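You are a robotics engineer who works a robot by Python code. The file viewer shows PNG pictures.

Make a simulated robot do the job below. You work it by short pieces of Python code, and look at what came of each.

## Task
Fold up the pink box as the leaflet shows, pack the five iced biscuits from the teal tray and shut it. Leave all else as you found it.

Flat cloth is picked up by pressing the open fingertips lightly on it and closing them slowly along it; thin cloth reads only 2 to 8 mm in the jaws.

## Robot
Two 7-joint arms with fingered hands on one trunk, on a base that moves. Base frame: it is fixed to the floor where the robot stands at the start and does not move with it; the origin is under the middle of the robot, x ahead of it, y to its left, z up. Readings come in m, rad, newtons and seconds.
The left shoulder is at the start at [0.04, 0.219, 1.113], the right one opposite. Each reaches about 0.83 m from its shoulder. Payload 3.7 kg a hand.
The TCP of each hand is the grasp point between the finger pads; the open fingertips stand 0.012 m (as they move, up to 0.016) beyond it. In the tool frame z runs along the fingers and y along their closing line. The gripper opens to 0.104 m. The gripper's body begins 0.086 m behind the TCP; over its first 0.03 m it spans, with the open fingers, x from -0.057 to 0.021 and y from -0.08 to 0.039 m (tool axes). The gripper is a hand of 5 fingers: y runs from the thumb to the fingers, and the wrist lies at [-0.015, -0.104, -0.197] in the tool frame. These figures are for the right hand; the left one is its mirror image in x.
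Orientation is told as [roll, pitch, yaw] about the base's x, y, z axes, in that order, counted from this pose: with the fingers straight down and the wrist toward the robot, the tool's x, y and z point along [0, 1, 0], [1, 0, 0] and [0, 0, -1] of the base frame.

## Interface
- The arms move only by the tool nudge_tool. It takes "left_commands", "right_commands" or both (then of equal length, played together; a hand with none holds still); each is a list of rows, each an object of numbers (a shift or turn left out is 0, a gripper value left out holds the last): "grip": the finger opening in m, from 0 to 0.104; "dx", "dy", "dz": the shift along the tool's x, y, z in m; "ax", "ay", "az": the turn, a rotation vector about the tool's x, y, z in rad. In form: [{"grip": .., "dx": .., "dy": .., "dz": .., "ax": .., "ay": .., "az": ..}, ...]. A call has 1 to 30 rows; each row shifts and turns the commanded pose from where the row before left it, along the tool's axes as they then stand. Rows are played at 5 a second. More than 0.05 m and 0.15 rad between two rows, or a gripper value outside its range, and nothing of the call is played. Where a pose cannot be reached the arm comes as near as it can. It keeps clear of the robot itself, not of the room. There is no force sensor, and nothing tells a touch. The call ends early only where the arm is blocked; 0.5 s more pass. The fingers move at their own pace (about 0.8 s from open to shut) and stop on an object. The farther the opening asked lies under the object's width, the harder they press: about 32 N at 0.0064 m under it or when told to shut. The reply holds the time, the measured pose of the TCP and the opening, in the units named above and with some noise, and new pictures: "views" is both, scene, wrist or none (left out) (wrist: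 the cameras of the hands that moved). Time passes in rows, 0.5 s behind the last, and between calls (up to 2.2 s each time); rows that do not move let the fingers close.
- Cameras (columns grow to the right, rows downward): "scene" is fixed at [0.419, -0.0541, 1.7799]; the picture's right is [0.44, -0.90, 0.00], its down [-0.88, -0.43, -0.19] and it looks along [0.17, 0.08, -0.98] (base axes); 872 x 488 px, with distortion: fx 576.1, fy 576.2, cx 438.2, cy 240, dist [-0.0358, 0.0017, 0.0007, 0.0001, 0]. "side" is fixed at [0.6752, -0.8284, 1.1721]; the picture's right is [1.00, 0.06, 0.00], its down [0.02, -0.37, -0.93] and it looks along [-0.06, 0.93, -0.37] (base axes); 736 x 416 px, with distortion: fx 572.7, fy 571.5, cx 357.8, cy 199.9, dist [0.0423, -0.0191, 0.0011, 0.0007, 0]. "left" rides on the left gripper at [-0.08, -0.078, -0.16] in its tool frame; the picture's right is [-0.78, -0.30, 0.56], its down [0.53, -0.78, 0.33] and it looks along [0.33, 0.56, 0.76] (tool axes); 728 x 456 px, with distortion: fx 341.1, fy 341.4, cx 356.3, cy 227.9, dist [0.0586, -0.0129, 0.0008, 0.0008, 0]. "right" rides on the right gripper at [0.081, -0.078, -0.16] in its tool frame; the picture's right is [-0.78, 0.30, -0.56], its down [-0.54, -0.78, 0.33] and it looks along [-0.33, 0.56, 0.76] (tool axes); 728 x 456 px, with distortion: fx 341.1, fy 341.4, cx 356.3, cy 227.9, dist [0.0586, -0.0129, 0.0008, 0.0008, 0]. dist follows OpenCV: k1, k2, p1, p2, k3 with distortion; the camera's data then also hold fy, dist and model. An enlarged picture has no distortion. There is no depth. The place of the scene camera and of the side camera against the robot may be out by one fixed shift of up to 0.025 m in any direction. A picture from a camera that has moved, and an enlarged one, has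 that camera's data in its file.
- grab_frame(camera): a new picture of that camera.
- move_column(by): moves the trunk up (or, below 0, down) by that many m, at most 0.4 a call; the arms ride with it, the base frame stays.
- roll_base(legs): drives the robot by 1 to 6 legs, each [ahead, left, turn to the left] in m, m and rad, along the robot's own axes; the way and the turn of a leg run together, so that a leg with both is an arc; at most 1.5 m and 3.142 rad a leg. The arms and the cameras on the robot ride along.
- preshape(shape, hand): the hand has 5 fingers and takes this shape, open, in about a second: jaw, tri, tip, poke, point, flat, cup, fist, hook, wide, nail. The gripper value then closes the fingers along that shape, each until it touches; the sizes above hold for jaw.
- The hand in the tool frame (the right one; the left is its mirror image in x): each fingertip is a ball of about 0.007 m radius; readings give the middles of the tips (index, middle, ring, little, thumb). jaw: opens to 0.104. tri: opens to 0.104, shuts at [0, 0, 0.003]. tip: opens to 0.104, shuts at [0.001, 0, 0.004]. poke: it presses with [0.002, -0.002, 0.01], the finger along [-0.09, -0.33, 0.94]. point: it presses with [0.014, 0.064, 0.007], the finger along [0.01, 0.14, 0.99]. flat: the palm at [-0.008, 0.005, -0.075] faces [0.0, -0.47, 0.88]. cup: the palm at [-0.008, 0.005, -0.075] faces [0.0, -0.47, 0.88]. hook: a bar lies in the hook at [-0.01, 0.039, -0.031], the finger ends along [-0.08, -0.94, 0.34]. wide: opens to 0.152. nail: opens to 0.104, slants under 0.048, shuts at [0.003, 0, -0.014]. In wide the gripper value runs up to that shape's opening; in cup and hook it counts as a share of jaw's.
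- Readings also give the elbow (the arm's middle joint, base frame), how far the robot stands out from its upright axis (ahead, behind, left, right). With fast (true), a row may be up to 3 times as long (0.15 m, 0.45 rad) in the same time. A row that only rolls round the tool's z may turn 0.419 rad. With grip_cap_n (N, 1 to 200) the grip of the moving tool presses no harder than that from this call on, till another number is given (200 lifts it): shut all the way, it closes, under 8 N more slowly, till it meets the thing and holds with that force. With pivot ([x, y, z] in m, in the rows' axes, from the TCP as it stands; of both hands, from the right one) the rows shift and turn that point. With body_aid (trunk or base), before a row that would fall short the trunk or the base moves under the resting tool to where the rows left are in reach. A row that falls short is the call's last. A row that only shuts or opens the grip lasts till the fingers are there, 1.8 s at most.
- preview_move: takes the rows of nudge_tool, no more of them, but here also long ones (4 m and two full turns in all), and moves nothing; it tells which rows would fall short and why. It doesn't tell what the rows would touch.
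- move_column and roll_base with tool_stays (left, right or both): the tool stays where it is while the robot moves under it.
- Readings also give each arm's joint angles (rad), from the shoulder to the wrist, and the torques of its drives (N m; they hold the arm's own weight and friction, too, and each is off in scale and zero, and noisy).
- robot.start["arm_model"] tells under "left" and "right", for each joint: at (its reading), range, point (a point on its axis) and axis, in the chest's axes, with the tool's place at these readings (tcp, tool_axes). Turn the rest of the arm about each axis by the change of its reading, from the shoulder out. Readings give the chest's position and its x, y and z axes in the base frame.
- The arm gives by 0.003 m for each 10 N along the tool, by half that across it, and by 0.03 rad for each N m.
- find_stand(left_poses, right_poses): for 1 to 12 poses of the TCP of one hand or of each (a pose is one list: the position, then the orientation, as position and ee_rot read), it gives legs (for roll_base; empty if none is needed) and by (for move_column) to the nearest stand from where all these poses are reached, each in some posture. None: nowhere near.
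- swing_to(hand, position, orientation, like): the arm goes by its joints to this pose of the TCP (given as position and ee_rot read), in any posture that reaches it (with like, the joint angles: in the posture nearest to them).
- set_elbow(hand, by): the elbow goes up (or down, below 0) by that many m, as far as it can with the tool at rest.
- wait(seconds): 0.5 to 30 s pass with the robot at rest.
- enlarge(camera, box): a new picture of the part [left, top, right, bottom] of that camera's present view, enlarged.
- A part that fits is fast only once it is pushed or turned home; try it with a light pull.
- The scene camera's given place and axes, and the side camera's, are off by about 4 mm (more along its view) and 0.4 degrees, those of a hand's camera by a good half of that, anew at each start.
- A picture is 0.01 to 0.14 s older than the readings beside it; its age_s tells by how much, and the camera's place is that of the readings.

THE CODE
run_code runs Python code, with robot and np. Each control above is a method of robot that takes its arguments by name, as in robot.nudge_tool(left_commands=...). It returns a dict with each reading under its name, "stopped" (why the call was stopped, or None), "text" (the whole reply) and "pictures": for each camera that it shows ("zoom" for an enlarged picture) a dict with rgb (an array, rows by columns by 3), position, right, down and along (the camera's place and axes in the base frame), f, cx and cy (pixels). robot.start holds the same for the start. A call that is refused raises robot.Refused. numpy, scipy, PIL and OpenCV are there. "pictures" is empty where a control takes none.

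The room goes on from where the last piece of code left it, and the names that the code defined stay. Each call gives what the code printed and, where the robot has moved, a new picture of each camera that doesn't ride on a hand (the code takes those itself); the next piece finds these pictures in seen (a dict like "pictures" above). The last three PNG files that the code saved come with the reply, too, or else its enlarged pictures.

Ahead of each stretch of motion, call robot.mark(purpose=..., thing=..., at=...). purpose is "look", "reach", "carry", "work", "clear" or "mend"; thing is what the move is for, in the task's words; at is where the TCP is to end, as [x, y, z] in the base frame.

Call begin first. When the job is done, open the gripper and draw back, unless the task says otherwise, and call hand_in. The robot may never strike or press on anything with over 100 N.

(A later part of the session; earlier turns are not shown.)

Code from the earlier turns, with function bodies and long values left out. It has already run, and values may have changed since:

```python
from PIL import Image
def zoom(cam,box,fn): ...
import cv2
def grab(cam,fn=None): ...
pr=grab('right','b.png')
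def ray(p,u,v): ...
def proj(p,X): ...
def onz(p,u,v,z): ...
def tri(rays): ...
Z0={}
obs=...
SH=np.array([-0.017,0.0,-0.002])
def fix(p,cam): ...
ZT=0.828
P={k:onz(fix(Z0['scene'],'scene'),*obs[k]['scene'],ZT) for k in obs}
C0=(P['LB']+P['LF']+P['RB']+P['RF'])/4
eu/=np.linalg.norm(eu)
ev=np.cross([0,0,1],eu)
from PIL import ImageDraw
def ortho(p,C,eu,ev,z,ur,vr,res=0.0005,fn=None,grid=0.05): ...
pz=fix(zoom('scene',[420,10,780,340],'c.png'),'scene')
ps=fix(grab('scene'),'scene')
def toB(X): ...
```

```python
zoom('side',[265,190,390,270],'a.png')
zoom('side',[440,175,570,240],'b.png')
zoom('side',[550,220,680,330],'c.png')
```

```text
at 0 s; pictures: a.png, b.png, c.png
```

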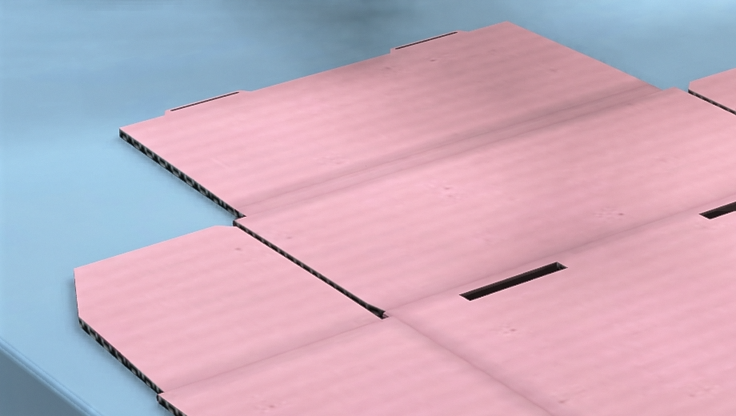

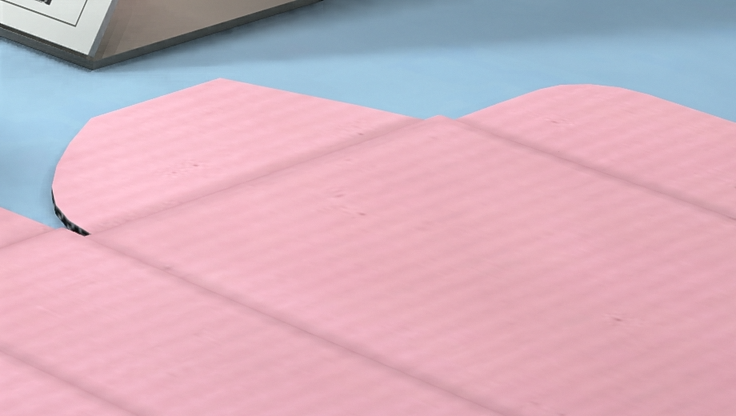

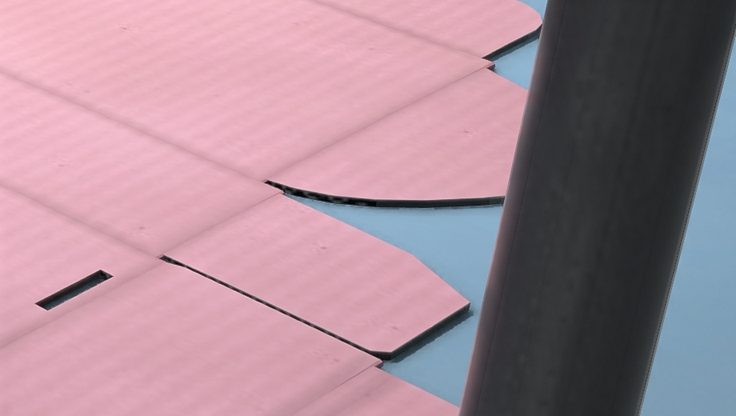

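```python
from scipy.spatial.transform import Rotation as Rot
R0=np.array([[0,1,0],[1,0,0],[0,0,-1.]]).T
def rpy2R(e): return Rot.from_euler('xyz',e).as_matrix()@R0
def R2rpy(R): return Rot.from_matrix(R@R0.T).as_euler('xyz')
S=robot.start
psd=fix(grab('side'),'side'); psc=fix(grab('scene'),'scene')
# pole: planes through cameras
def plane(p,a,b):
    o,d1=ray(p,*a);_,d2=ray(p,*b);n=np.cross(d1,d2);return n/np.linalg.norm(n),o
pls=[plane(psd,(659,410),(733,10)),plane(psc,(780,260),(870,237)),plane(pr,(500,170),(720,58))]
for z in (0.6,0.9,1.2):
    A=np.array([n[:2] for n,o in pls]);b=np.array([n@o-n[2]*z for n,o in pls])
    xy=np.linalg.lstsq(A,b,rcond=None)[0];print(z,toB([*xy,z]),A@xy-b)
print('switch',toB(tri([ray(psd,628,83),ray(pr,626,98)])[0]),tri([ray(psd,628,83),ray(pr,626,98)])[1])
# right hand joints
pz=fix(zoom('side',[70,10,230,130],'a.png'),'side')
Rr=rpy2R(S['right_ee_rot']);tr=np.array(S['right_position'])
tips=np.array(S['right_fingertips'])
print('tips proj',proj(pz,tr+tips@Rr.T))
def ontool(p,uv,x,R,t):
    o,d=ray(p,*uv);o=R.T@(o-t);d=R.T@d;return o+d*(x-o[0])/d[0]
for n,uv,x in [('thumb tip',(172,348),0),('thumb IP',(178,278),0),('thumb MCP',(205,165),0),('thumb base',(230,70),0),('little tip',(500,312),-0.043),('little DIP',(462,265),-0.043),('little PIP',(412,198),-0.043),('little MCP',(325,70),-0.045),('ring tip',(538,372),-0.028),('ring DIP',(540,315),-0.028),('ring PIP',(503,210),-0.028),('ring MCP',(392,65),-0.028),('mid PIP',(560,208),-0.011),('mid MCP',(440,50),-0.011)]:
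    print(n,ontool(pz,uv,x,Rr,tr))
```

```text
0.6 [ 0.3389 -0.1407 -0.228 ] [-0.0023 -0.0086  0.008 ]
0.9 [ 0.328  -0.1446  0.072 ] [-0.0018 -0.0068  0.0063]
1.2 [ 0.3171 -0.1486  0.372 ] [-0.0013 -0.0049  0.0046]
switch [ 0.2746 -0.1438  0.2792] [0.0043, 0.0043]
tips proj [[579.5684 374.5265]
 [568.0374 391.8104]
 [545.6019 397.9722]
 [514.2324 340.4396]
 [177.4711 372.2274]]
thumb tip [ 0.     -0.0601 -0.0042]
thumb IP [ 0.     -0.0547 -0.0246]
thumb MCP [ 0.     -0.0415 -0.0565]
thumb base [ 0.     -0.0301 -0.0822]
little tip [-0.043   0.054  -0.0257]
little DIP [-0.043   0.0453 -0.0379]
little PIP [-0.043   0.0341 -0.055 ]
little MCP [-0.045   0.0165 -0.0868]
ring tip [-0.028   0.0573 -0.006 ]
ring DIP [-0.028   0.0595 -0.0217]
ring PIP [-0.028   0.0523 -0.0497]
ring MCP [-0.028   0.027  -0.0865]
mid PIP [-0.011   0.0622 -0.0476]
mid MCP [-0.011   0.0337 -0.0889]
at 0 s; pictures: a.png
```

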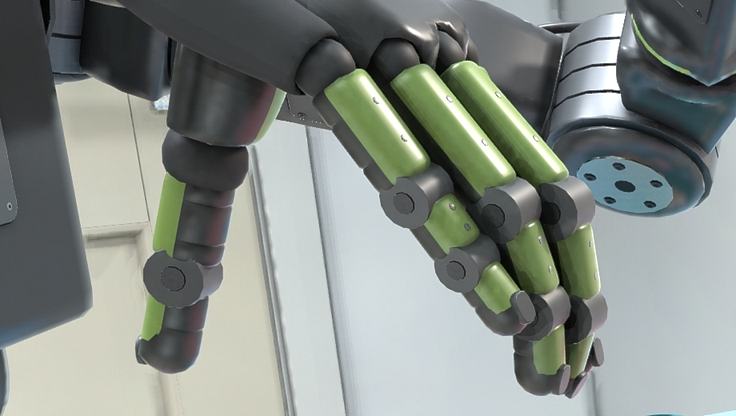

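```python
from scipy.optimize import least_squares
AM=robot.start['arm_model']
def toB(X):
    X=np.array(X,float); d=X-C0; return np.array([d@eu,d@ev,X[2]])
RT=np.stack([eu,ev,[0,0,1.]],1)   # table axes -> base frame
def frB(p): p=np.array(p,float); return np.array([C0[0],C0[1],0])+RT@p
def fk(h,q):
    m=AM[h]; R=np.eye(3); t=np.zeros(3); pts=[]
    for i in range(7):
        p=np.array(m['point'][i]); a=np.array(m['axis'][i]); a=a/np.linalg.norm(a)
        pts.append(R@p+t)
        Ri=Rot.from_rotvec(a*(q[i]-m['at'][i])).as_matrix()
        t=R@(p-Ri@p)+t; R=R@Ri
    Rt=np.array(m['tool_axes']).T
    return R@np.array(m['tcp'])+t, R@Rt, np.array(pts)
# tool orientation in table axes: yaw (deg, + left) of closing line from +v, pitch (+ fingers tilt along +y), roll about tool y
RD=np.array([[-1,0,0],[0,1,0],[0,0,-1.]]).T
def ori(yaw=0,pitch=0,roll=0):
    return Rot.from_euler('z',yaw,degrees=True).as_matrix()@Rot.from_euler('y',roll,degrees=True).as_matrix()@Rot.from_euler('x',pitch,degrees=True).as_matrix()@RD
def chestT(st):
    u,v,hd,z=st
    Rc=Rot.from_euler('z',90+hd,degrees=True).as_matrix()
    return Rc,np.array([u,v,z])
def ik(h,p,R,st,q0=None,w=0.01):
    Rc,tc=chestT(st); pc=Rc.T@(np.array(p)-tc); Rr=Rc.T@R
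    rg=np.array(AM[h]['range']); q0=np.array(AM[h]['at'] if q0 is None else q0); mid=rg.mean(1); half=(rg[:,1]-rg[:,0])/2
    def f(q):
        a,B,_=fk(h,q)
        return np.concatenate([(a-pc)*10,Rot.from_matrix(B@Rr.T).as_rotvec()*2,w*3*((q-mid)/half)**3,w*0.3*(q-q0)])
    s=least_squares(f,np.clip(q0,rg[:,0]+1e-3,rg[:,1]-1e-3),bounds=(rg[:,0],rg[:,1]),max_nfev=60)
    a,B,pts=fk(h,s.x)
    return s.x,np.linalg.norm(a-pc),np.minimum(s.x-rg[:,0],rg[:,1]-s.x).min(),pts@Rc.T+tc
def keyposes(bu,bv,bu2,bv2):
    z=ZT
    return [('L hold0','left',(-0.05,-0.0,z+.01),ori(-70)),
    ('L hold1','left',(bu-0.05,bv,z+.01),ori(-70)),
    ('R fw0','right',(bu+0.05,bv-0.115,z+.01),ori(10,25)),
    ('R fw1','right',(bu+0.05,bv-0.03,z+.06),ori(10,0)),
    ('R hold','right',(bu+0.04,bv-0.07,z+.01),ori(0,0)),
    ('L lid0','left',(bu-0.135,bv+0.255,z),ori(-10,-10)),
    ('L lid1','left',(bu-0.135,bv+0.05,z+0.19),ori(-10,0)),
    ('L lid2','left',(bu-0.135,bv-0.05,z+0.15),ori(-10,-10)),
    ('L ears','left',(bu-0.18,bv,z+0.04),ori(0,0,-35)),
    ('L side0','left',(bu-0.245,bv,z),ori(-80,15)),
    ('L side1','left',(bu-0.115,bv,z+0.03),ori(-90,0)),
    ('L hold2','left',(bu2-0.09,bv2,z+0.01),ori(-90,0)),
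    ('R ears','right',(bu2+0.18,bv2,z+0.04),ori(0,0,35)),
    ('R side0','right',(bu2+0.245,bv2,z),ori(80,15)),
    ('R side1','right',(bu2+0.115,bv2,z+0.03),ori(90,0)),
    ('L bisc','left',(-0.6,-0.03,z+0.01),ori(0,0)),
    ('L bisc2','left',(-0.45,0.13,z+0.01),ori(0,0))]
def test(st,*b):
    q={'left':None,'right':None}
    for n,h,p,R in keyposes(*b):
        s,e,m,pts=ik(h,p,R,st,q[h]); q[h]=s
        print('%-8s err %.3f marg %.2f'%(n,e,m),np.round(s,2),'elb',np.round(pts[3],2),'wr',np.round(pts[5],2),'d %.2f'%np.linalg.norm(pts[5]-pts[1]))
print(ori(0,0,35)[:,2],ori(0,25)[:,2])
test((-0.24,-0.49,-10,1.2),-0.07,-0.05,-0.2,-0.03)
```

```text
[-0.5736  0.     -0.8192] [ 0.      0.4226 -0.9063]
L hold0  err 0.000 marg 0.53 [ 1.05  0.13 -1.31  1.24  1.02 -0.92  0.  ] elb [-0.42 -0.14  1.05] wr [-0.15 -0.02  1.04] d 0.52
L hold1  err 0.000 marg 0.78 [ 0.94  0.38 -1.29  1.65  0.91 -1.    0.15] elb [-0.5  -0.15  1.03] wr [-0.22 -0.07  1.04] d 0.44
R fw0    err 0.003 marg 0.00 [-0.44  0.5  -0.17  2.32 -2.86  0.68 -3.  ] elb [ 0.11 -0.62  0.94] wr [ 0.04 -0.33  0.97] d 0.28
R fw1    err 0.000 marg 0.39 [ 1.16  0.93 -1.5   2.12 -2.46  1.08 -2.13] elb [ 0.25 -0.35  1.12] wr [ 0.01 -0.18  1.09] d 0.33
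R hold   err 0.000 marg 0.12 [ 1.03  0.89 -1.6   2.2  -2.75  1.21 -1.8 ] elb [ 0.24 -0.35  1.09] wr [-0.02 -0.22  1.04] d 0.31
L lid0   err 0.003 marg 0.13 [ 1.27 -0.12 -1.17  0.16  0.92 -0.88  0.35] elb [-0.34 -0.13  1.12] wr [-0.23  0.13  1.04] d 0.61
L lid1   err 0.000 marg 0.58 [ 1.71  0.49 -1.69  1.93  1.02 -1.42  1.52] elb [-0.53 -0.11  1.24] wr [-0.24 -0.1   1.22] d 0.38
L lid2   err 0.000 marg 0.39 [ 1.75  0.43 -1.79  2.13  1.16 -1.43  1.75] elb [-0.51 -0.11  1.25] wr [-0.23 -0.16  1.19] d 0.33
L ears   err 0.000 marg 0.36 [ 0.39  0.77 -0.86  2.15  0.33 -1.01  1.5 ] elb [-0.64 -0.28  0.99] wr [-0.38 -0.15  1.02] d 0.32
L side0  err 0.000 marg 0.71 [ 0.97  1.04 -1.5   1.8  -1.22  0.46  2.18] elb [-0.69 -0.22  1.1 ] wr [-0.47 -0.06  0.99] d 0.41
L side1  err 0.000 marg 0.34 [ 0.84  0.5  -1.04  1.68 -1.9   1.16  2.67] elb [-0.55 -0.17  1.02] wr [-0.29 -0.03  1.06] d 0.44
L hold2  err 0.000 marg 0.58 [ 0.96  0.81 -1.26  1.69 -1.59  0.95  2.42] elb [-0.63 -0.19  1.07] wr [-0.39 -0.01  1.04] d 0.44
R ears   err 0.000 marg 0.74 [ 1.09  0.98 -1.54  1.77 -1.92  0.41 -2.27] elb [ 0.26 -0.37  1.11] wr [ 0.11 -0.13  1.02] d 0.42
R side0  err 0.002 marg 0.00 [ 1.6   0.59 -2.57  1.09 -2.86 -0.98 -2.21] elb [ 0.19 -0.25  1.19] wr [ 0.2  -0.04  0.99] d 0.54
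R side1  err 0.011 marg 0.00 [ 1.77  0.36 -2.57  1.43 -2.86 -0.58 -2.13] elb [ 0.13 -0.22  1.25] wr [ 0.04 -0.04  1.03] d 0.49
L bisc   err 0.000 marg 0.43 [-0.72  1.73  0.01  2.    0.47 -0.55  1.44] elb [-0.75 -0.31  1.23] wr [-0.62 -0.13  1.04] d 0.36
L bisc2  err 0.027 marg 0.00 [-1.15  2.57  0.28  1.62  0.65 -0.35  2.04] elb [-0.57 -0.14  1.29] wr [-0.48  0.01  1.06] d 0.45
at 0 s; pictures: none, as the robot has not moved
```

```python
import time
_M={h:(np.array(AM[h]['point']),np.array(AM[h]['axis'])/np.linalg.norm(AM[h]['axis'],axis=1)[:,None],np.array(AM[h]['at']),np.array(AM[h]['tcp']),np.array(AM[h]['tool_axes']).T,np.array(AM[h]['range'])) for h in AM}
def rv(a,t):
    K=np.array([[0,-a[2],a[1]],[a[2],0,-a[0]],[-a[1],a[0],0]]); return np.eye(3)+np.sin(t)*K+(1-np.cos(t))*K@K
def fk(h,q):
    P,A,at,tcp,Rt,_=_M[h]; R=np.eye(3); t=np.zeros(3); pts=[]
    for i in range(7):
        pts.append(R@P[i]+t); Ri=rv(A[i],q[i]-at[i]); t=R@(P[i]-Ri@P[i])+t; R=R@Ri
    return R@tcp+t,R@Rt,np.array(pts)
def swivel(h,pts):
    s,e,w=pts[1],pts[3],pts[5]; n=(w-s)/np.linalg.norm(w-s)
    d=np.array([0,0,-1.]); d=d-n*(d@n); d/=np.linalg.norm(d); o=np.cross(d,n)*(1 if h=='right' else -1)
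    return np.arctan2((e-s)@o,(e-s)@d)
def iks(h,p,R,st,sw,q0):
    Rc,tc=chestT(st); pc=Rc.T@(np.array(p)-tc); Rr=Rc.T@R
    def f(q):
        a,B,pts=fk(h,q); E=B@Rr.T
        return np.concatenate([(a-pc)*5,(E-np.eye(3)).ravel()*0.7,[swivel(h,pts)-sw]])
    s=least_squares(f,q0,method='lm',max_nfev=400); q=(s.x+np.pi)%(2*np.pi)-np.pi
    a,B,pts=fk(h,q); return q,np.linalg.norm(a-pc),pts@Rc.T+tc
def branches(h,q):
    a=q.copy(); b=q.copy(); b[4]=(q[4]+2*np.pi)%(2*np.pi)-np.pi; b[5]=-q[5]; b[6]=(q[6]+2*np.pi)%(2*np.pi)-np.pi
    return (a,b) if q[5]<0 else (b,a)
def marg(h,q): rg=_M[h][5]; return np.minimum(q-rg[:,0],rg[:,1]-q).min()
for h in AM: print(h,np.degrees(swivel(h,fk(h,AM[h]['at'])[2])))
def test2(st,kp):
    for n,h,p,R in kp:
        out='%-8s'%n
        for sw in (15,40,65):
            q,e,pts=iks(h,p,R,st,np.radians(sw),np.array([0.8,0.5,-0.8,1.6,0.6,-1.2,0.8]))
            a,b=branches(h,q)
            out+=' | e%.2f m %.1f/%.1f q567 %s elb %s'%(e,marg(h,a),marg(h,b),np.round(a[4:],1),np.round(pts[3],2))
        print(out)
test2((-0.2,-0.49,0,1.2),keyposes(-0.07,-0.05,-0.2,-0.03))
```

```text
left 48.91636556527038
right 60.452969270239365
L hold0  | e0.00 m 0.2/0.2 q567 [ 0.6 -1.3 -0.5] elb [-0.34 -0.24  0.98] | e0.00 m 0.3/0.2 q567 [ 0.9 -1.1 -0.3] elb [-0.38 -0.21  1.  ] | e0.00 m 0.4/0.0 q567 [ 1.1 -0.9 -0.2] elb [-0.41 -0.17  1.05]
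L hold1  | e0.00 m 0.4/0.3 q567 [ 0.6 -1.4 -0.5] elb [-0.39 -0.29  0.93] | e0.00 m 0.6/0.1 q567 [ 0.8 -1.2 -0.2] elb [-0.46 -0.24  0.97] | e0.00 m 0.7/-0.1 q567 [ 1. -1. -0.] elb [-0.49 -0.19  1.03]
R fw0    | e0.00 m 0.1/-0.2 q567 [ 0.1 -0.7  0. ] elb [ 0.08 -0.62  0.94] | e0.00 m 0.1/0.0 q567 [-0.3 -0.7  0.7] elb [ 0.19 -0.58  0.97] | e0.00 m 0.1/0.1 q567 [-0.6 -0.9  1.2] elb [ 0.27 -0.5   1.01]
R fw1    | e0.00 m 0.2/-0.1 q567 [ 0.2 -1.7  0.1] elb [ 0.09 -0.39  0.9 ] | e0.00 m 0.2/0.1 q567 [ 0.4 -1.6  0.5] elb [ 0.19 -0.37  0.95] | e0.00 m 0.2/0.2 q567 [ 0.5 -1.4  0.9] elb [ 0.26 -0.33  1.03]
R hold   | e0.00 m 0.2/-0.3 q567 [-0.  -1.6  0.4] elb [ 0.09 -0.46  0.89] | e0.00 m 0.2/-0.2 q567 [ 0.1 -1.5  0.8] elb [ 0.19 -0.41  0.94] | e0.00 m 0.2/-0.0 q567 [ 0.2 -1.4  1.2] elb [ 0.25 -0.35  1.01]
L lid0   | e0.02 m 0.1/-0.2 q567 [ 0.1 -0.8  0.2] elb [-0.33 -0.16  1.12] | e0.02 m 0.1/0.1 q567 [ 0.5 -0.8  0.2] elb [-0.33 -0.16  1.12] | e0.02 m 0.1/0.1 q567 [ 0.9 -0.8  0.3] elb [-0.33 -0.16  1.12]
L lid1   | e0.00 m 0.0/-0.2 q567 [ 0.  -2.   0.4] elb [-0.37 -0.22  0.98] | e0.00 m 0.1/0.1 q567 [ 0.4 -1.9  0.8] elb [-0.45 -0.19  1.03] | e0.00 m 0.3/0.3 q567 [ 0.7 -1.7  1.1] elb [-0.51 -0.16  1.11]
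L lid2   | e0.00 m -0.2/-0.2 q567 [ 0.1 -2.2  0.5] elb [-0.37 -0.26  0.95] | e0.00 m -0.1/-0.1 q567 [ 0.5 -2.1  1. ] elb [-0.45 -0.21  1.  ] | e0.00 m 0.2/0.2 q567 [ 0.8 -1.9  1.3] elb [-0.51 -0.17  1.09]
L ears   | e0.00 m 0.5/0.2 q567 [ 0.4 -1.3  0.6] elb [-0.48 -0.4   0.89] | e0.00 m 0.5/0.2 q567 [ 0.5 -1.1  1. ] elb [-0.57 -0.36  0.94] | e0.00 m 0.5/0.2 q567 [ 0.5 -0.9  1.4] elb [-0.63 -0.3   1.01]
L side0  | e0.00 m 0.4/0.4 q567 [ 1.1 -1.6 -1.1] elb [-0.49 -0.34  0.91] | e0.00 m 0.7/0.7 q567 [ 1.4 -1.3 -1. ] elb [-0.57 -0.33  0.95] | e0.00 m 0.9/0.9 q567 [ 1.7 -0.9 -1. ] elb [-0.63 -0.31  1.01]
L side1  | e0.00 m 0.3/0.3 q567 [ 0.8 -1.7 -0.9] elb [-0.42 -0.27  0.94] | e0.00 m 0.6/0.6 q567 [ 1.1 -1.4 -0.7] elb [-0.49 -0.24  0.98] | e0.00 m 0.8/0.5 q567 [ 1.4 -1.1 -0.6] elb [-0.53 -0.2   1.04]
L hold2  | e0.00 m 0.3/0.3 q567 [ 0.9 -1.8 -1.1] elb [-0.46 -0.28  0.93] | e0.00 m 0.5/0.5 q567 [ 1.2 -1.5 -1. ] elb [-0.54 -0.26  0.97] | e0.00 m 0.8/0.8 q567 [ 1.5 -1.2 -0.9] elb [-0.59 -0.24  1.03]
R ears   | e0.00 m 0.6/0.1 q567 [ 0.8 -1.4  0.3] elb [ 0.1 -0.4  0.9] | e0.00 m 0.6/0.4 q567 [ 0.9 -1.1  0.5] elb [ 0.19 -0.4   0.94] | e0.00 m 0.6/0.6 q567 [ 1.  -0.8  0.8] elb [ 0.26 -0.38  1.01]
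R side0  | e0.00 m 0.2/0.2 q567 [ 1.2 -1.8 -1.4] elb [ 0.13 -0.32  0.93] | e0.00 m 0.5/0.5 q567 [ 1.5 -1.5 -1.3] elb [ 0.2  -0.33  0.97] | e0.00 m 0.8/0.8 q567 [ 1.8 -1.2 -1.4] elb [ 0.25 -0.33  1.02]
R side1  | e0.00 m 0.2/0.2 q567 [ 0.9 -1.8 -1.1] elb [ 0.07 -0.28  0.94] | e0.00 m 0.5/0.5 q567 [ 1.2 -1.5 -1. ] elb [ 0.15 -0.27  0.98] | e0.00 m 0.8/0.8 q567 [ 1.5 -1.2 -0.9] elb [ 0.2  -0.25  1.04]
L bisc   | e0.00 m 0.5/0.1 q567 [ 0.5 -1.5 -0.3] elb [-0.53 -0.39  0.91] | e0.00 m 0.7/-0.1 q567 [ 0.6 -1.3  0. ] elb [-0.61 -0.42  0.95] | e0.00 m 0.7/0.2 q567 [ 0.8 -1.   0.3] elb [-0.68 -0.42  1.02]
L bisc2  | e0.00 m 0.6/-0.1 q567 [ 0.2 -1.3  0.1] elb [-0.48 -0.26  0.96] | e0.00 m 0.8/0.2 q567 [ 0.5 -1.2  0.4] elb [-0.55 -0.25  0.99] | e0.00 m 1.0/0.4 q567 [ 0.7 -1.   0.6] elb [-0.6  -0.24  1.05]
at 0 s; pictures: none, as the robot has not moved
```

```python
def keyposes(bu,bv,bu2,bv2):
    z=ZT
    return [('L hold0','left',(-0.06,-0.0,z+.01),ori(-70)),
    ('L hold1','left',(bu-0.06,bv,z+.01),ori(-70)),
    ('R fw0','right',(bu+0.04,bv-0.115,z+.01),ori(20,20)),
    ('R fw1','right',(bu+0.04,bv-0.03,z+.06),ori(15,0)),
    ('R hold','right',(bu+0.05,bv-0.08,z+.01),ori(15,0)),
    ('L lid0','left',(bu-0.135,bv+0.255,z),ori(-10,-10)),
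    ('L lid1','left',(bu-0.135,bv+0.05,z+0.19),ori(-10,10,-15)),
    ('L lid2','left',(bu-0.135,bv-0.05,z+0.15),ori(-10,20,-25)),
    ('L ears','left',(bu-0.18,bv,z+0.04),ori(0,0,-35)),
    ('L side0','left',(bu-0.245,bv,z),ori(-80,15)),
    ('L side1','left',(bu-0.115,bv,z+0.03),ori(-90,0)),
    ('L hold2','left',(bu2-0.09,bv2,z+0.01),ori(-90,0)),
    ('R ears','right',(bu2+0.18,bv2,z+0.04),ori(0,0,35)),
    ('R side0','right',(bu2+0.245,bv2,z),ori(70,15)),
    ('R side1','right',(bu2+0.115,bv2,z+0.03),ori(90,0)),
    ('L bisc','left',(-0.6,-0.03,z+0.01),ori(0,0)),
    ('L bisc2','left',(-0.45,0.13,z+0.01),ori(0,0))]
test2((-0.24,-0.48,-20,1.2),keyposes(-0.07,-0.05,-0.22,-0.03))
```

```text
L hold0  | e0.00 m 0.4/0.2 q567 [ 0.5 -1.4 -0.3] elb [-0.37 -0.2   0.94] | e0.00 m 0.6/-0.1 q567 [ 0.7 -1.2 -0.1] elb [-0.42 -0.15  0.97] | e0.00 m 0.8/0.0 q567 [ 0.9 -1.   0.2] elb [-0.45 -0.1   1.04]
L hold1  | e0.00 m 0.5/0.2 q567 [ 0.5 -1.5 -0.3] elb [-0.43 -0.25  0.91] | e0.00 m 0.6/-0.1 q567 [ 0.7 -1.3 -0. ] elb [-0.49 -0.18  0.95] | e0.00 m 0.6/0.1 q567 [ 0.8 -1.   0.3] elb [-0.52 -0.12  1.02]
R fw0    | e0.00 m 0.3/0.3 q567 [ 0.6 -1.  -0.4] elb [ 0.03 -0.59  0.9 ] | e0.00 m 0.3/-0.1 q567 [ 0.5 -0.8  0. ] elb [ 0.13 -0.59  0.93] | e0.00 m 0.3/-0.1 q567 [ 0.2 -0.7  0.6] elb [ 0.22 -0.55  1.  ]
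R fw1    | e0.00 m 0.4/-0.1 q567 [ 0.4 -1.6 -0. ] elb [ 0.05 -0.41  0.91] | e0.00 m 0.5/0.2 q567 [ 0.6 -1.5  0.3] elb [ 0.15 -0.4   0.96] | e0.00 m 0.5/0.4 q567 [ 0.7 -1.2  0.6] elb [ 0.21 -0.38  1.04]
R hold   | e0.00 m 0.4/-0.0 q567 [ 0.4 -1.5 -0.1] elb [ 0.05 -0.48  0.89] | e0.00 m 0.4/0.1 q567 [ 0.5 -1.3  0.2] elb [ 0.15 -0.47  0.94] | e0.00 m 0.4/0.3 q567 [ 0.6 -1.1  0.6] elb [ 0.22 -0.44  1.01]
L lid0   | e0.00 m 0.5/-0.2 q567 [ 0.1 -1.3  0.3] elb [-0.37 -0.12  1.02] | e0.00 m 0.6/0.2 q567 [ 0.4 -1.2  0.5] elb [-0.4  -0.1   1.04] | e0.00 m 0.7/0.5 q567 [ 0.8 -1.1  0.7] elb [-0.43 -0.08  1.07]
L lid1   | e0.00 m 0.1/-0.2 q567 [ 0.1 -1.9  0.7] elb [-0.42 -0.2   0.93] | e0.00 m 0.2/0.1 q567 [ 0.3 -1.8  1.1] elb [-0.5  -0.15  0.98] | e0.00 m 0.2/0.2 q567 [ 0.5 -1.6  1.5] elb [-0.56 -0.1   1.08]
L lid2   | e0.00 m -0.1/-0.1 q567 [-0.3 -1.6  1. ] elb [-0.49 -0.32  0.89] | e0.00 m -0.1/-0.1 q567 [-0.2 -1.7  1.4] elb [-0.55 -0.23  0.94] | e0.00 m -0.1/-0.2 q567 [-0.1 -1.7  1.8] elb [-0.57 -0.14  1.03]
L ears   | e0.00 m 0.2/0.0 q567 [ 0.3 -1.2  0.8] elb [-0.51 -0.38  0.89] | e0.00 m 0.2/0.0 q567 [ 0.3 -1.1  1.2] elb [-0.6  -0.32  0.93] | e0.00 m 0.2/-0.1 q567 [ 0.2 -1.   1.7] elb [-0.65 -0.25  1.01]
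L side0  | e0.00 m 0.4/0.4 q567 [ 1.1 -1.6 -1.1] elb [-0.5  -0.34  0.89] | e0.00 m 0.6/0.6 q567 [ 1.3 -1.2 -0.9] elb [-0.6  -0.32  0.93] | e0.00 m 0.6/0.6 q567 [ 1.5 -0.9 -0.8] elb [-0.66 -0.28  1.  ]
L side1  | e0.00 m 0.3/0.3 q567 [ 0.8 -1.7 -0.7] elb [-0.44 -0.24  0.91] | e0.00 m 0.6/0.4 q567 [ 1.  -1.4 -0.5] elb [-0.52 -0.19  0.95] | e0.00 m 0.6/0.2 q567 [ 1.2 -1.1 -0.3] elb [-0.56 -0.14  1.03]
L hold2  | e0.00 m 0.2/0.2 q567 [ 0.9 -1.8 -1. ] elb [-0.49 -0.27  0.9 ] | e0.00 m 0.5/0.5 q567 [ 1.2 -1.5 -0.8] elb [-0.58 -0.24  0.95] | e0.00 m 0.6/0.6 q567 [ 1.4 -1.2 -0.7] elb [-0.64 -0.2   1.02]
R ears   | e0.00 m 0.6/0.1 q567 [ 0.8 -1.3  0.2] elb [ 0.07 -0.41  0.92] | e0.00 m 0.8/0.3 q567 [ 1.  -1.1  0.4] elb [ 0.15 -0.41  0.96] | e0.00 m 0.8/0.5 q567 [ 1.1 -0.8  0.6] elb [ 0.21 -0.4   1.02]
R side0  | e0.00 m 0.4/0.4 q567 [ 1.1 -1.6 -1.4] elb [ 0.09 -0.35  0.96] | e0.00 m 0.6/0.6 q567 [ 1.5 -1.4 -1.3] elb [ 0.15 -0.36  0.99] | e0.00 m 0.9/0.9 q567 [ 1.9 -1.1 -1.3] elb [ 0.19 -0.36  1.03]
R side1  | e0.00 m 0.2/0.2 q567 [ 0.9 -1.8 -1.3] elb [ 0.03 -0.3   0.98] | e0.00 m 0.5/0.5 q567 [ 1.3 -1.5 -1.2] elb [ 0.09 -0.29  1.01] | e0.00 m 0.7/0.7 q567 [ 1.6 -1.3 -1.1] elb [ 0.13 -0.28  1.06]
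L bisc   | e0.00 m 0.4/0.2 q567 [ 0.5 -1.5 -0.3] elb [-0.52 -0.37  0.89] | e0.00 m 0.4/-0.1 q567 [ 0.6 -1.3  0. ] elb [-0.61 -0.41  0.94] | e0.00 m 0.4/0.2 q567 [ 0.7 -1.1  0.3] elb [-0.69 -0.42  1.01]
L bisc2  | e0.00 m 0.6/-0.1 q567 [ 0.2 -1.4  0.1] elb [-0.5  -0.24  0.92] | e0.00 m 0.7/0.1 q567 [ 0.4 -1.3  0.5] elb [-0.59 -0.23  0.96] | e0.00 m 0.8/0.3 q567 [ 0.5 -1.2  0.8] elb [-0.64 -0.21  1.03]
at 0 s; pictures: none, as the robot has not moved
```

```python
from scipy.spatial.transform import Slerp
CMD={}; GR={'left':0.104,'right':0.104}; LAST={'r':robot.start}; LOG=[]
def meas(h,r=None):
    r=r or LAST['r']; return toB(r[h+'_position']), RT.T@rpy2R(r[h+'_ee_rot'])
def sync(hs=('left','right')):
    for h in hs: CMD[h]=meas(h)
sync()
def ypr(R):
    e=Rot.from_matrix(R@RD.T).as_euler('xyz',degrees=True); return np.round([e[2],e[0],e[1]],1)
def tipsT(h,r=None):
    r=r or LAST['r']; p,R=meas(h,r); return p+np.array(r[h+'_fingertips'])@R.T
def state(hs=('left','right')):
    r=LAST['r']
    print('t',r['time_s'],'stopped',r['stopped'],'base',toB([*r['robot x, y, heading'][:2],0])[:2],'hd %.1f'%(np.degrees(r['robot x, y, heading'][2])-np.degrees(np.arctan2(ev[1],ev[0]))),'chest z',r['chest position'][2])
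    for h in hs:
        p,R=meas(h); c=CMD[h]
        print(h,'p',p,'ypr',ypr(R),'dev mm',np.round((p-c[0])*1000,1),'deg %.2f'%np.degrees(Rot.from_matrix(R@c[1].T).magnitude()),'grip',r[h+'_grip_width'],r[h+'_shape'])
        print('   q',r[h+'_joint angles'],'tq',r[h+'_joint torques'],'elb',toB(r[h+'_elbow']))
        print('   tips',np.round(np.array(r[h+'_fingertips'])*1000,1).tolist())
def seg(a,b,n=None,v=0.04,w=0.13,ease=False):
    """rows from pose a to pose b; a pose is (p,R,grip)"""
    ang=Rot.from_matrix(a[1].T@b[1]).magnitude(); d=np.linalg.norm(np.array(b[0])-a[0])
    k=1.5 if ease else 1
    if n is None: n=max(1,int(np.ceil(k*max(d/v,ang/w)-1e-9)))
    rvv=Rot.from_matrix(a[1].T@b[1]).as_rotvec(); out=[]
    for i in range(1,n+1):
        s=i/n
        if ease: s=s*s*(3-2*s)
        out.append((np.array(a[0])+(np.array(b[0])-a[0])*s,a[1]@Rot.from_rotvec(rvv*s).as_matrix(),a[2]+(b[2]-a[2])*s))
    return out
def cur(h): return (CMD[h][0].copy(),CMD[h][1].copy(),GR[h])
def via(h,wps,start=None,**k):
    a=start or cur(h); out=[]
    for b in wps:
        b=(np.array(b[0],float),a[1] if b[1] is None else b[1],a[2] if (len(b)<3 or b[2] is None) else b[2]); out+=seg(a,b,**k); a=b
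    return out
def flow(h,wps,start=None,v=0.04,w=0.13,r=0.03,vend=0.35):
    """smooth path through way poses, corners rounded, eased at both ends"""
    a=start or cur(h); dense=[a]+via(h,wps,start=a,v=0.002,w=0.0065)
    P=np.array([d[0] for d in dense]); Q=Rot.from_matrix(np.array([d[1] for d in dense])).as_quat(); G=np.array([d[2] for d in dense])
    for i in range(1,len(Q)):
        if Q[i]@Q[i-1]<0: Q[i]=-Q[i]
    N=len(P); m=int(r/0.002); P2=P.copy(); Q2=Q.copy()
    for i in range(N):
        k=min(m,i,N-1-i); P2[i]=P[i-k:i+k+1].mean(0); Q2[i]=Q[i-k:i+k+1].mean(0)
    Rs=Rot.from_quat(Q2)
    c=np.maximum(np.linalg.norm(np.diff(P2,axis=0),axis=1)/v,(Rs[:-1].inv()*Rs[1:]).magnitude()/w)+1e-6
    s=np.concatenate([[0],np.cumsum(c)]); T=s[-1]
    sp=np.minimum(1,np.minimum(0.5+0.6*s[:-1],vend+0.5*(T-s[1:]))); t=np.concatenate([[0],np.cumsum(c/sp)])
    n=max(1,int(np.ceil(t[-1]))); ts=np.linspace(0,t[-1],n+1)[1:]; sl=Slerp(t,Rs)
    return [(np.array([np.interp(x,t,P2[:,j]) for j in range(3)]),sl(min(x,t[-1])).as_matrix(),float(np.interp(x,t,G))) for x in ts]
def torows(h,poses,a=None):
    a=a or cur(h); rows=[]
    for b in poses:
        d=a[1].T@(b[0]-a[0]); w=Rot.from_matrix(a[1].T@b[1]).as_rotvec()
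        row=dict(dx=float(d[0]),dy=float(d[1]),dz=float(d[2]),ax=float(w[0]),ay=float(w[1]),az=float(w[2]))
        if abs(b[2]-a[2])>1e-6: row['grip']=float(round(b[2],4))
        rows.append(row); a=b
    return rows
def pad(L,R):
    n=max(len(L or []),len(R or []))
    return [None if not x else x+[x[-1]]*(n-len(x)) for x in (L,R)]
def prev(L=None,R=None):
    L,R=pad(L,R); k={}
    for h,x in (('left',L),('right',R)):
        if x:
            if len(x)>30: x=[x[i] for i in np.unique(np.linspace(0,len(x)-1,30).round().astype(int))]
            k[h+'_commands']=torows(h,x)
    r=robot.preview_move(**k); print(r['text'][:900]); return r
def play(L=None,R=None,views=None,**kw):
    L,R=pad(L,R); n=len(L or R); parts=int(np.ceil(n/30)); cut=np.linspace(0,n,parts+1).round().astype(int)
    for i in range(parts):
        k=dict(kw)
        for h,x in (('left',L),('right',R)):
            if x: k[h+'_commands']=torows(h,x[cut[i]:cut[i+1]])
        if views and i==parts-1: k['views']=views
        r=robot.nudge_tool(**k); LAST['r']=r; LOG.append(r)
        for h,x in (('left',L),('right',R)):
            if x: e=x[cut[i+1]-1]; CMD[h]=(e[0].copy(),e[1].copy()); GR[h]=e[2]
        if r['stopped']:
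            print('STOPPED',r['stopped']); print(r['text'][:600]); break
    return r
def mark(purpose,thing,p): robot.mark(purpose=purpose,thing=thing,at=[float(x) for x in np.round(frB(p),4)])
def shape(s,h):
    LAST['r']=robot.preshape(shape=s,hand=h); GR[h]=0.152 if s=='wide' else 0.104
def camT(p,cam):
    q=fix(p,cam); q=dict(q); q['position']=toB(q['position'])
    for k in ('right','down','along'): q[k]=RT.T@np.array(q[k])
    return q
state()
pR=toB([0.36,-0.19,1.05]); pL=toB([0.50,0.14,1.0])
Lp=flow('left',[(pL,ori(-90,0),0.07)]); Rp=flow('right',[(pR,None,0.046)])
print(len(Lp),len(Rp)); prev(Lp,Rp)
```

```text
t 0.0 stopped None base [-0.6185 -0.4095] hd -41.1 chest z 1.1131
left p [-0.2942  0.0664  1.0119] ypr [-41.1  -0.1   0.1] dev mm [0. 0. 0.] deg 0.00 grip 0.1035 jaw
   q [1.271, 0.255, -0.799, 1.597, 0.625, -1.855, 0.817] tq [16.58, -0.16, 3.75, 3.05, -0.58, 0.58, 0.02] elb [-0.6084  0.0384  1.0356]
   tips [[-6.3, 58.2, 3.6], [11.5, 58.4, 4.0], [28.1, 60.0, -0.2], [42.8, 56.6, -19.1], [0.5, -59.6, 1.7]]
right p [-0.1342 -0.2751  1.0346] ypr [-41.2  -0.1   0.1] dev mm [0. 0. 0.] deg 0.00 grip 0.1034 jaw
   q [1.141, 1.093, -0.564, 2.227, -1.918, 1.806, -2.283] tq [9.98, 3.15, 5.1, -0.41, -0.56, -0.52, 0.04] elb [-0.121  -0.5932  1.0613]
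   tips [[5.7, 57.8, 2.9], [-10.5, 59.3, 3.9], [-28.0, 58.7, 1.2], [-43.5, 57.2, -18.3], [-0.3, -59.5, 2.8]]
8 4
every row is in reach
left fingertips at the last pose, as now bent (base frame): [[0.532, 0.094, 0.998], [0.545, 0.105, 0.997], [0.559, 0.115, 1.001], [0.568, 0.127, 1.02], [0.46, 0.186, 0.998]]
right fingertips at the last pose, as now bent (base frame): [[0.416, -0.183, 1.048], [0.417, -0.2, 1.047], [0.417, -0.217, 1.051], [0.415, -0.232, 1.07], [0.299, -0.189, 1.049]]
at 0 s; pictures: scene, side
```

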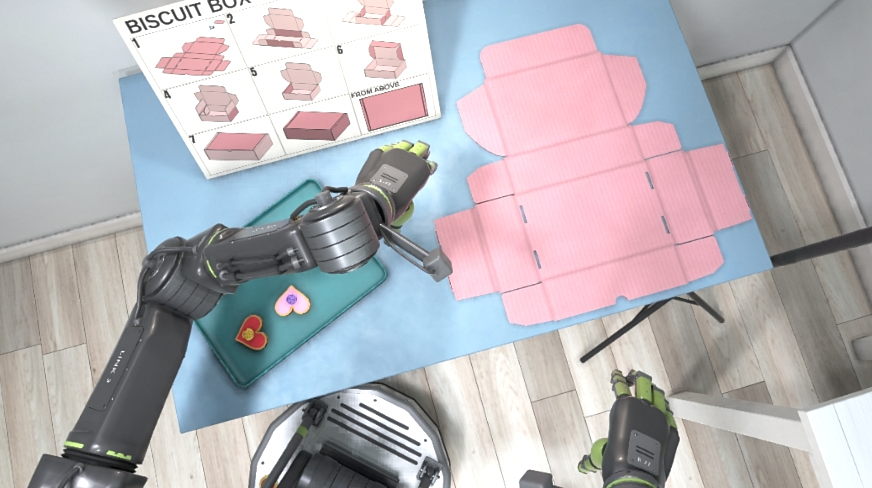

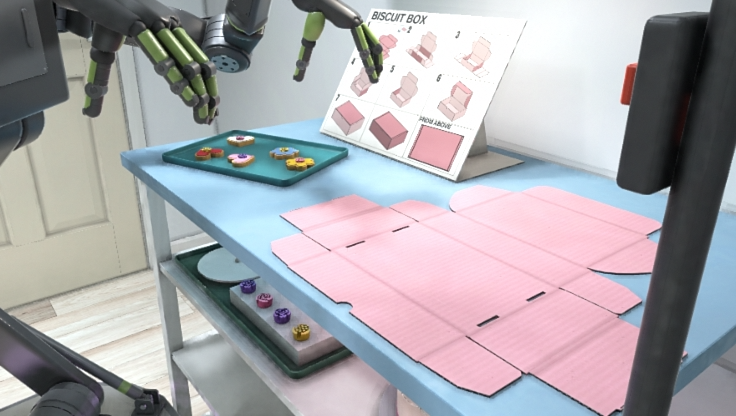

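```python
mark('reach','pink box',(-0.06,0,0.84))
LAST['r']=robot.move_column(by=0.1,tool_stays='both')
shape('nail','right'); 
pR=toB([0.37,-0.2,1.04]); pL=toB([0.515,0.04,0.98])
Lp=flow('left',[(pL,ori(-91,0),0.075)]); Rp=seg(cur('right'),(pR,CMD['right'][1],0.046),n=len(Lp),ease=True)
play(Lp,Rp); state()
def tipbox(cam,h,w=70,c=None):
    p=camT(grab(cam),cam); uv=proj(p,[meas(h)[0] if c is None else c])[0]
    H,W=p['rgb'].shape[:2]; hh=w*H/W
    return [int(max(0,uv[0]-w)),int(max(0,uv[1]-hh)),int(min(W,uv[0]+w)),int(min(H,uv[1]+hh))]
pz1=camT(zoom('side',tipbox('side','right',100,meas('right')[0]+[0,0,0.05]),'a.png'),'side')
pz2=camT(zoom('side',tipbox('side','right',60,meas('right')[0]+[0,0,0.02]),'b.png'),'side')
grab('right','c.png')
print(proj(pz2,tipsT('right')))
```

```text
t 6.0 stopped None base [-0.6185 -0.4095] hd -41.1 chest z 1.2112
left p [-0.3114  0.0065  0.9803] ypr [-91.1  -0.1  -0.1] dev mm [-1.9  0.3  0.3] deg 0.16 grip 0.0764 jaw
   q [0.976, 0.443, -0.852, 1.733, 0.995, -1.386, 0.091] tq [14.84, 1.24, 4.6, 3.82, -0.08, 0.79, 0.04] elb [-0.6857  0.0375  1.0588]
   tips [[-6.4, 43.5, 4.6], [11.3, 44.3, 3.5], [27.2, 45.0, -0.2], [43.0, 46.9, -13.6], [0.1, -45.0, 3.8]]
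right p [-0.2235 -0.259   1.0406] ypr [-41.2  -0.1   0.1] dev mm [0.7 1.9 0.6] deg 0.00 grip 0.0452 nail
   q [0.97, 0.979, -0.766, 2.517, -2.194, 1.817, -1.953] tq [9.46, 3.19, 4.56, 0.36, -0.64, -0.3, 0.05] elb [-0.1267 -0.57    1.1161]
   tips [[0.5, 30.6, -14.6], [-8.9, -4.7, -46.9], [-24.7, -7.0, -54.2], [-36.0, -7.9, -61.8], [1.1, -30.2, -14.5]]
[[540.9691 243.1238]
 [304.2095  67.246 ]
 [244.88    36.0506]
 [202.3694  -1.829 ]
 [219.2661 238.6638]]
at 6 s; pictures: scene, side, a.png, b.png, c.png
```

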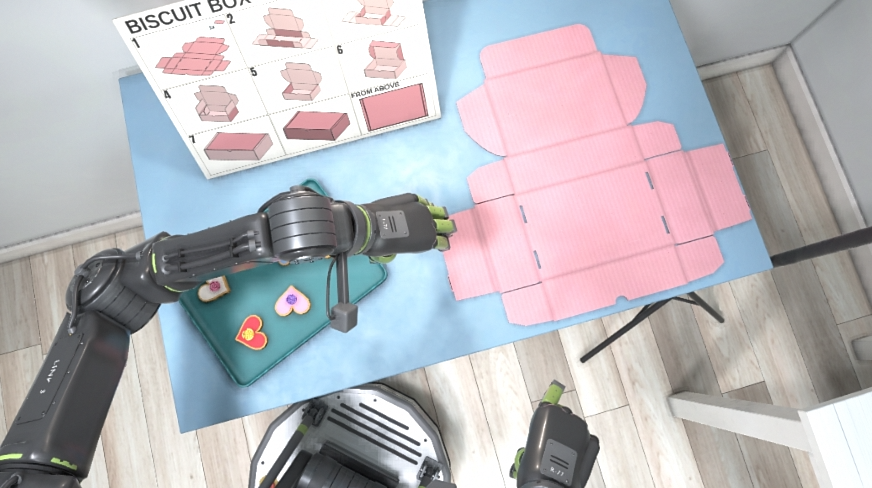

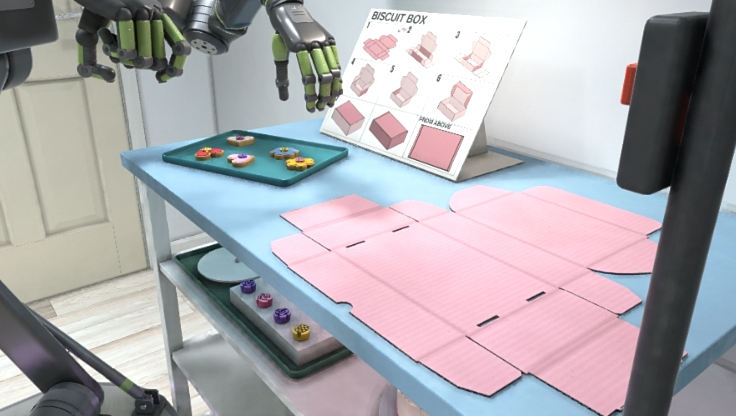

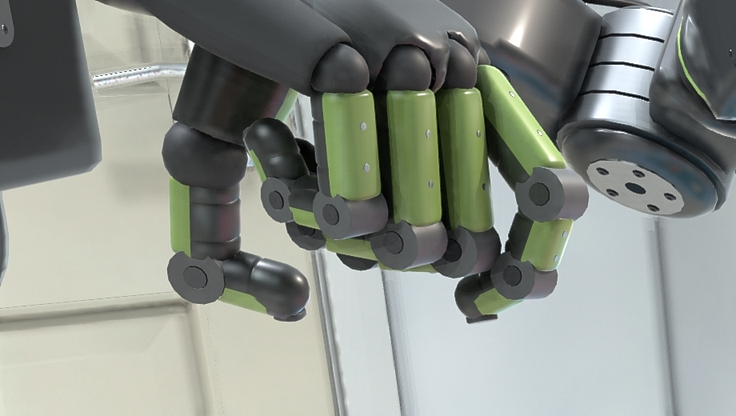

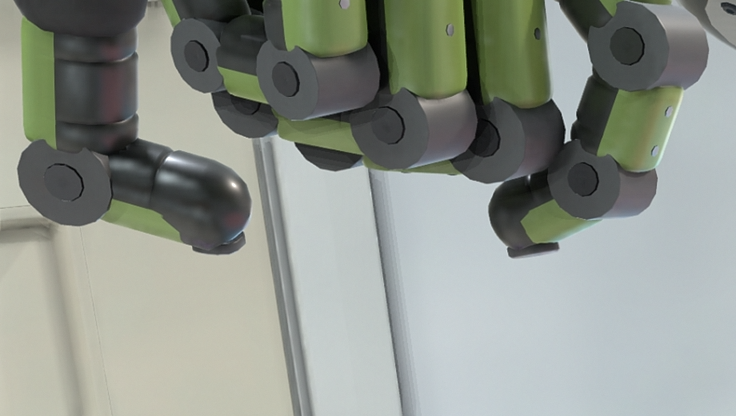

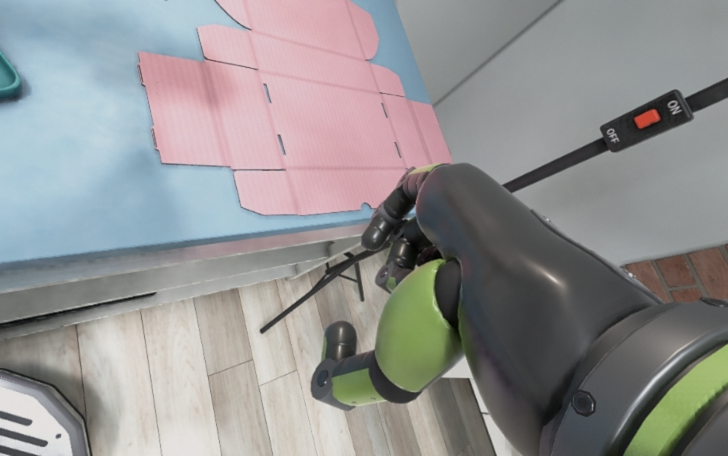

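```python
im=Image.fromarray(pz2['rgb'])
a=im.crop((140,130,280,280)).resize((700,750),Image.BICUBIC); b=im.crop((470,130,610,280)).resize((700,750),Image.BICUBIC)
I=Image.new('RGB',(1400,750)); I.paste(a,(0,0)); I.paste(b,(700,0)); I.save('a.png')
pzr=camT(zoom('right',[280,300,400,420],'b.png'),'right'); print(proj(pzr,tipsT('right')))
pzr2=camT(zoom('right',[340,190,440,270],'c.png'),'right'); print(proj(pzr2,tipsT('right')))
```

```text
[[ 516.049  -232.6373]
 [ 663.0811  -39.0372]
 [ 797.7991   29.5143]
 [ 913.3744   70.8671]
 [ 385.5236  152.6419]]
[[304.5381 280.9569]
 [519.768  564.3543]
 [716.9722 664.7021]
 [886.1548 725.2355]
 [113.4711 844.94  ]]
at 6 s; pictures: a.png, b.png, c.png
```

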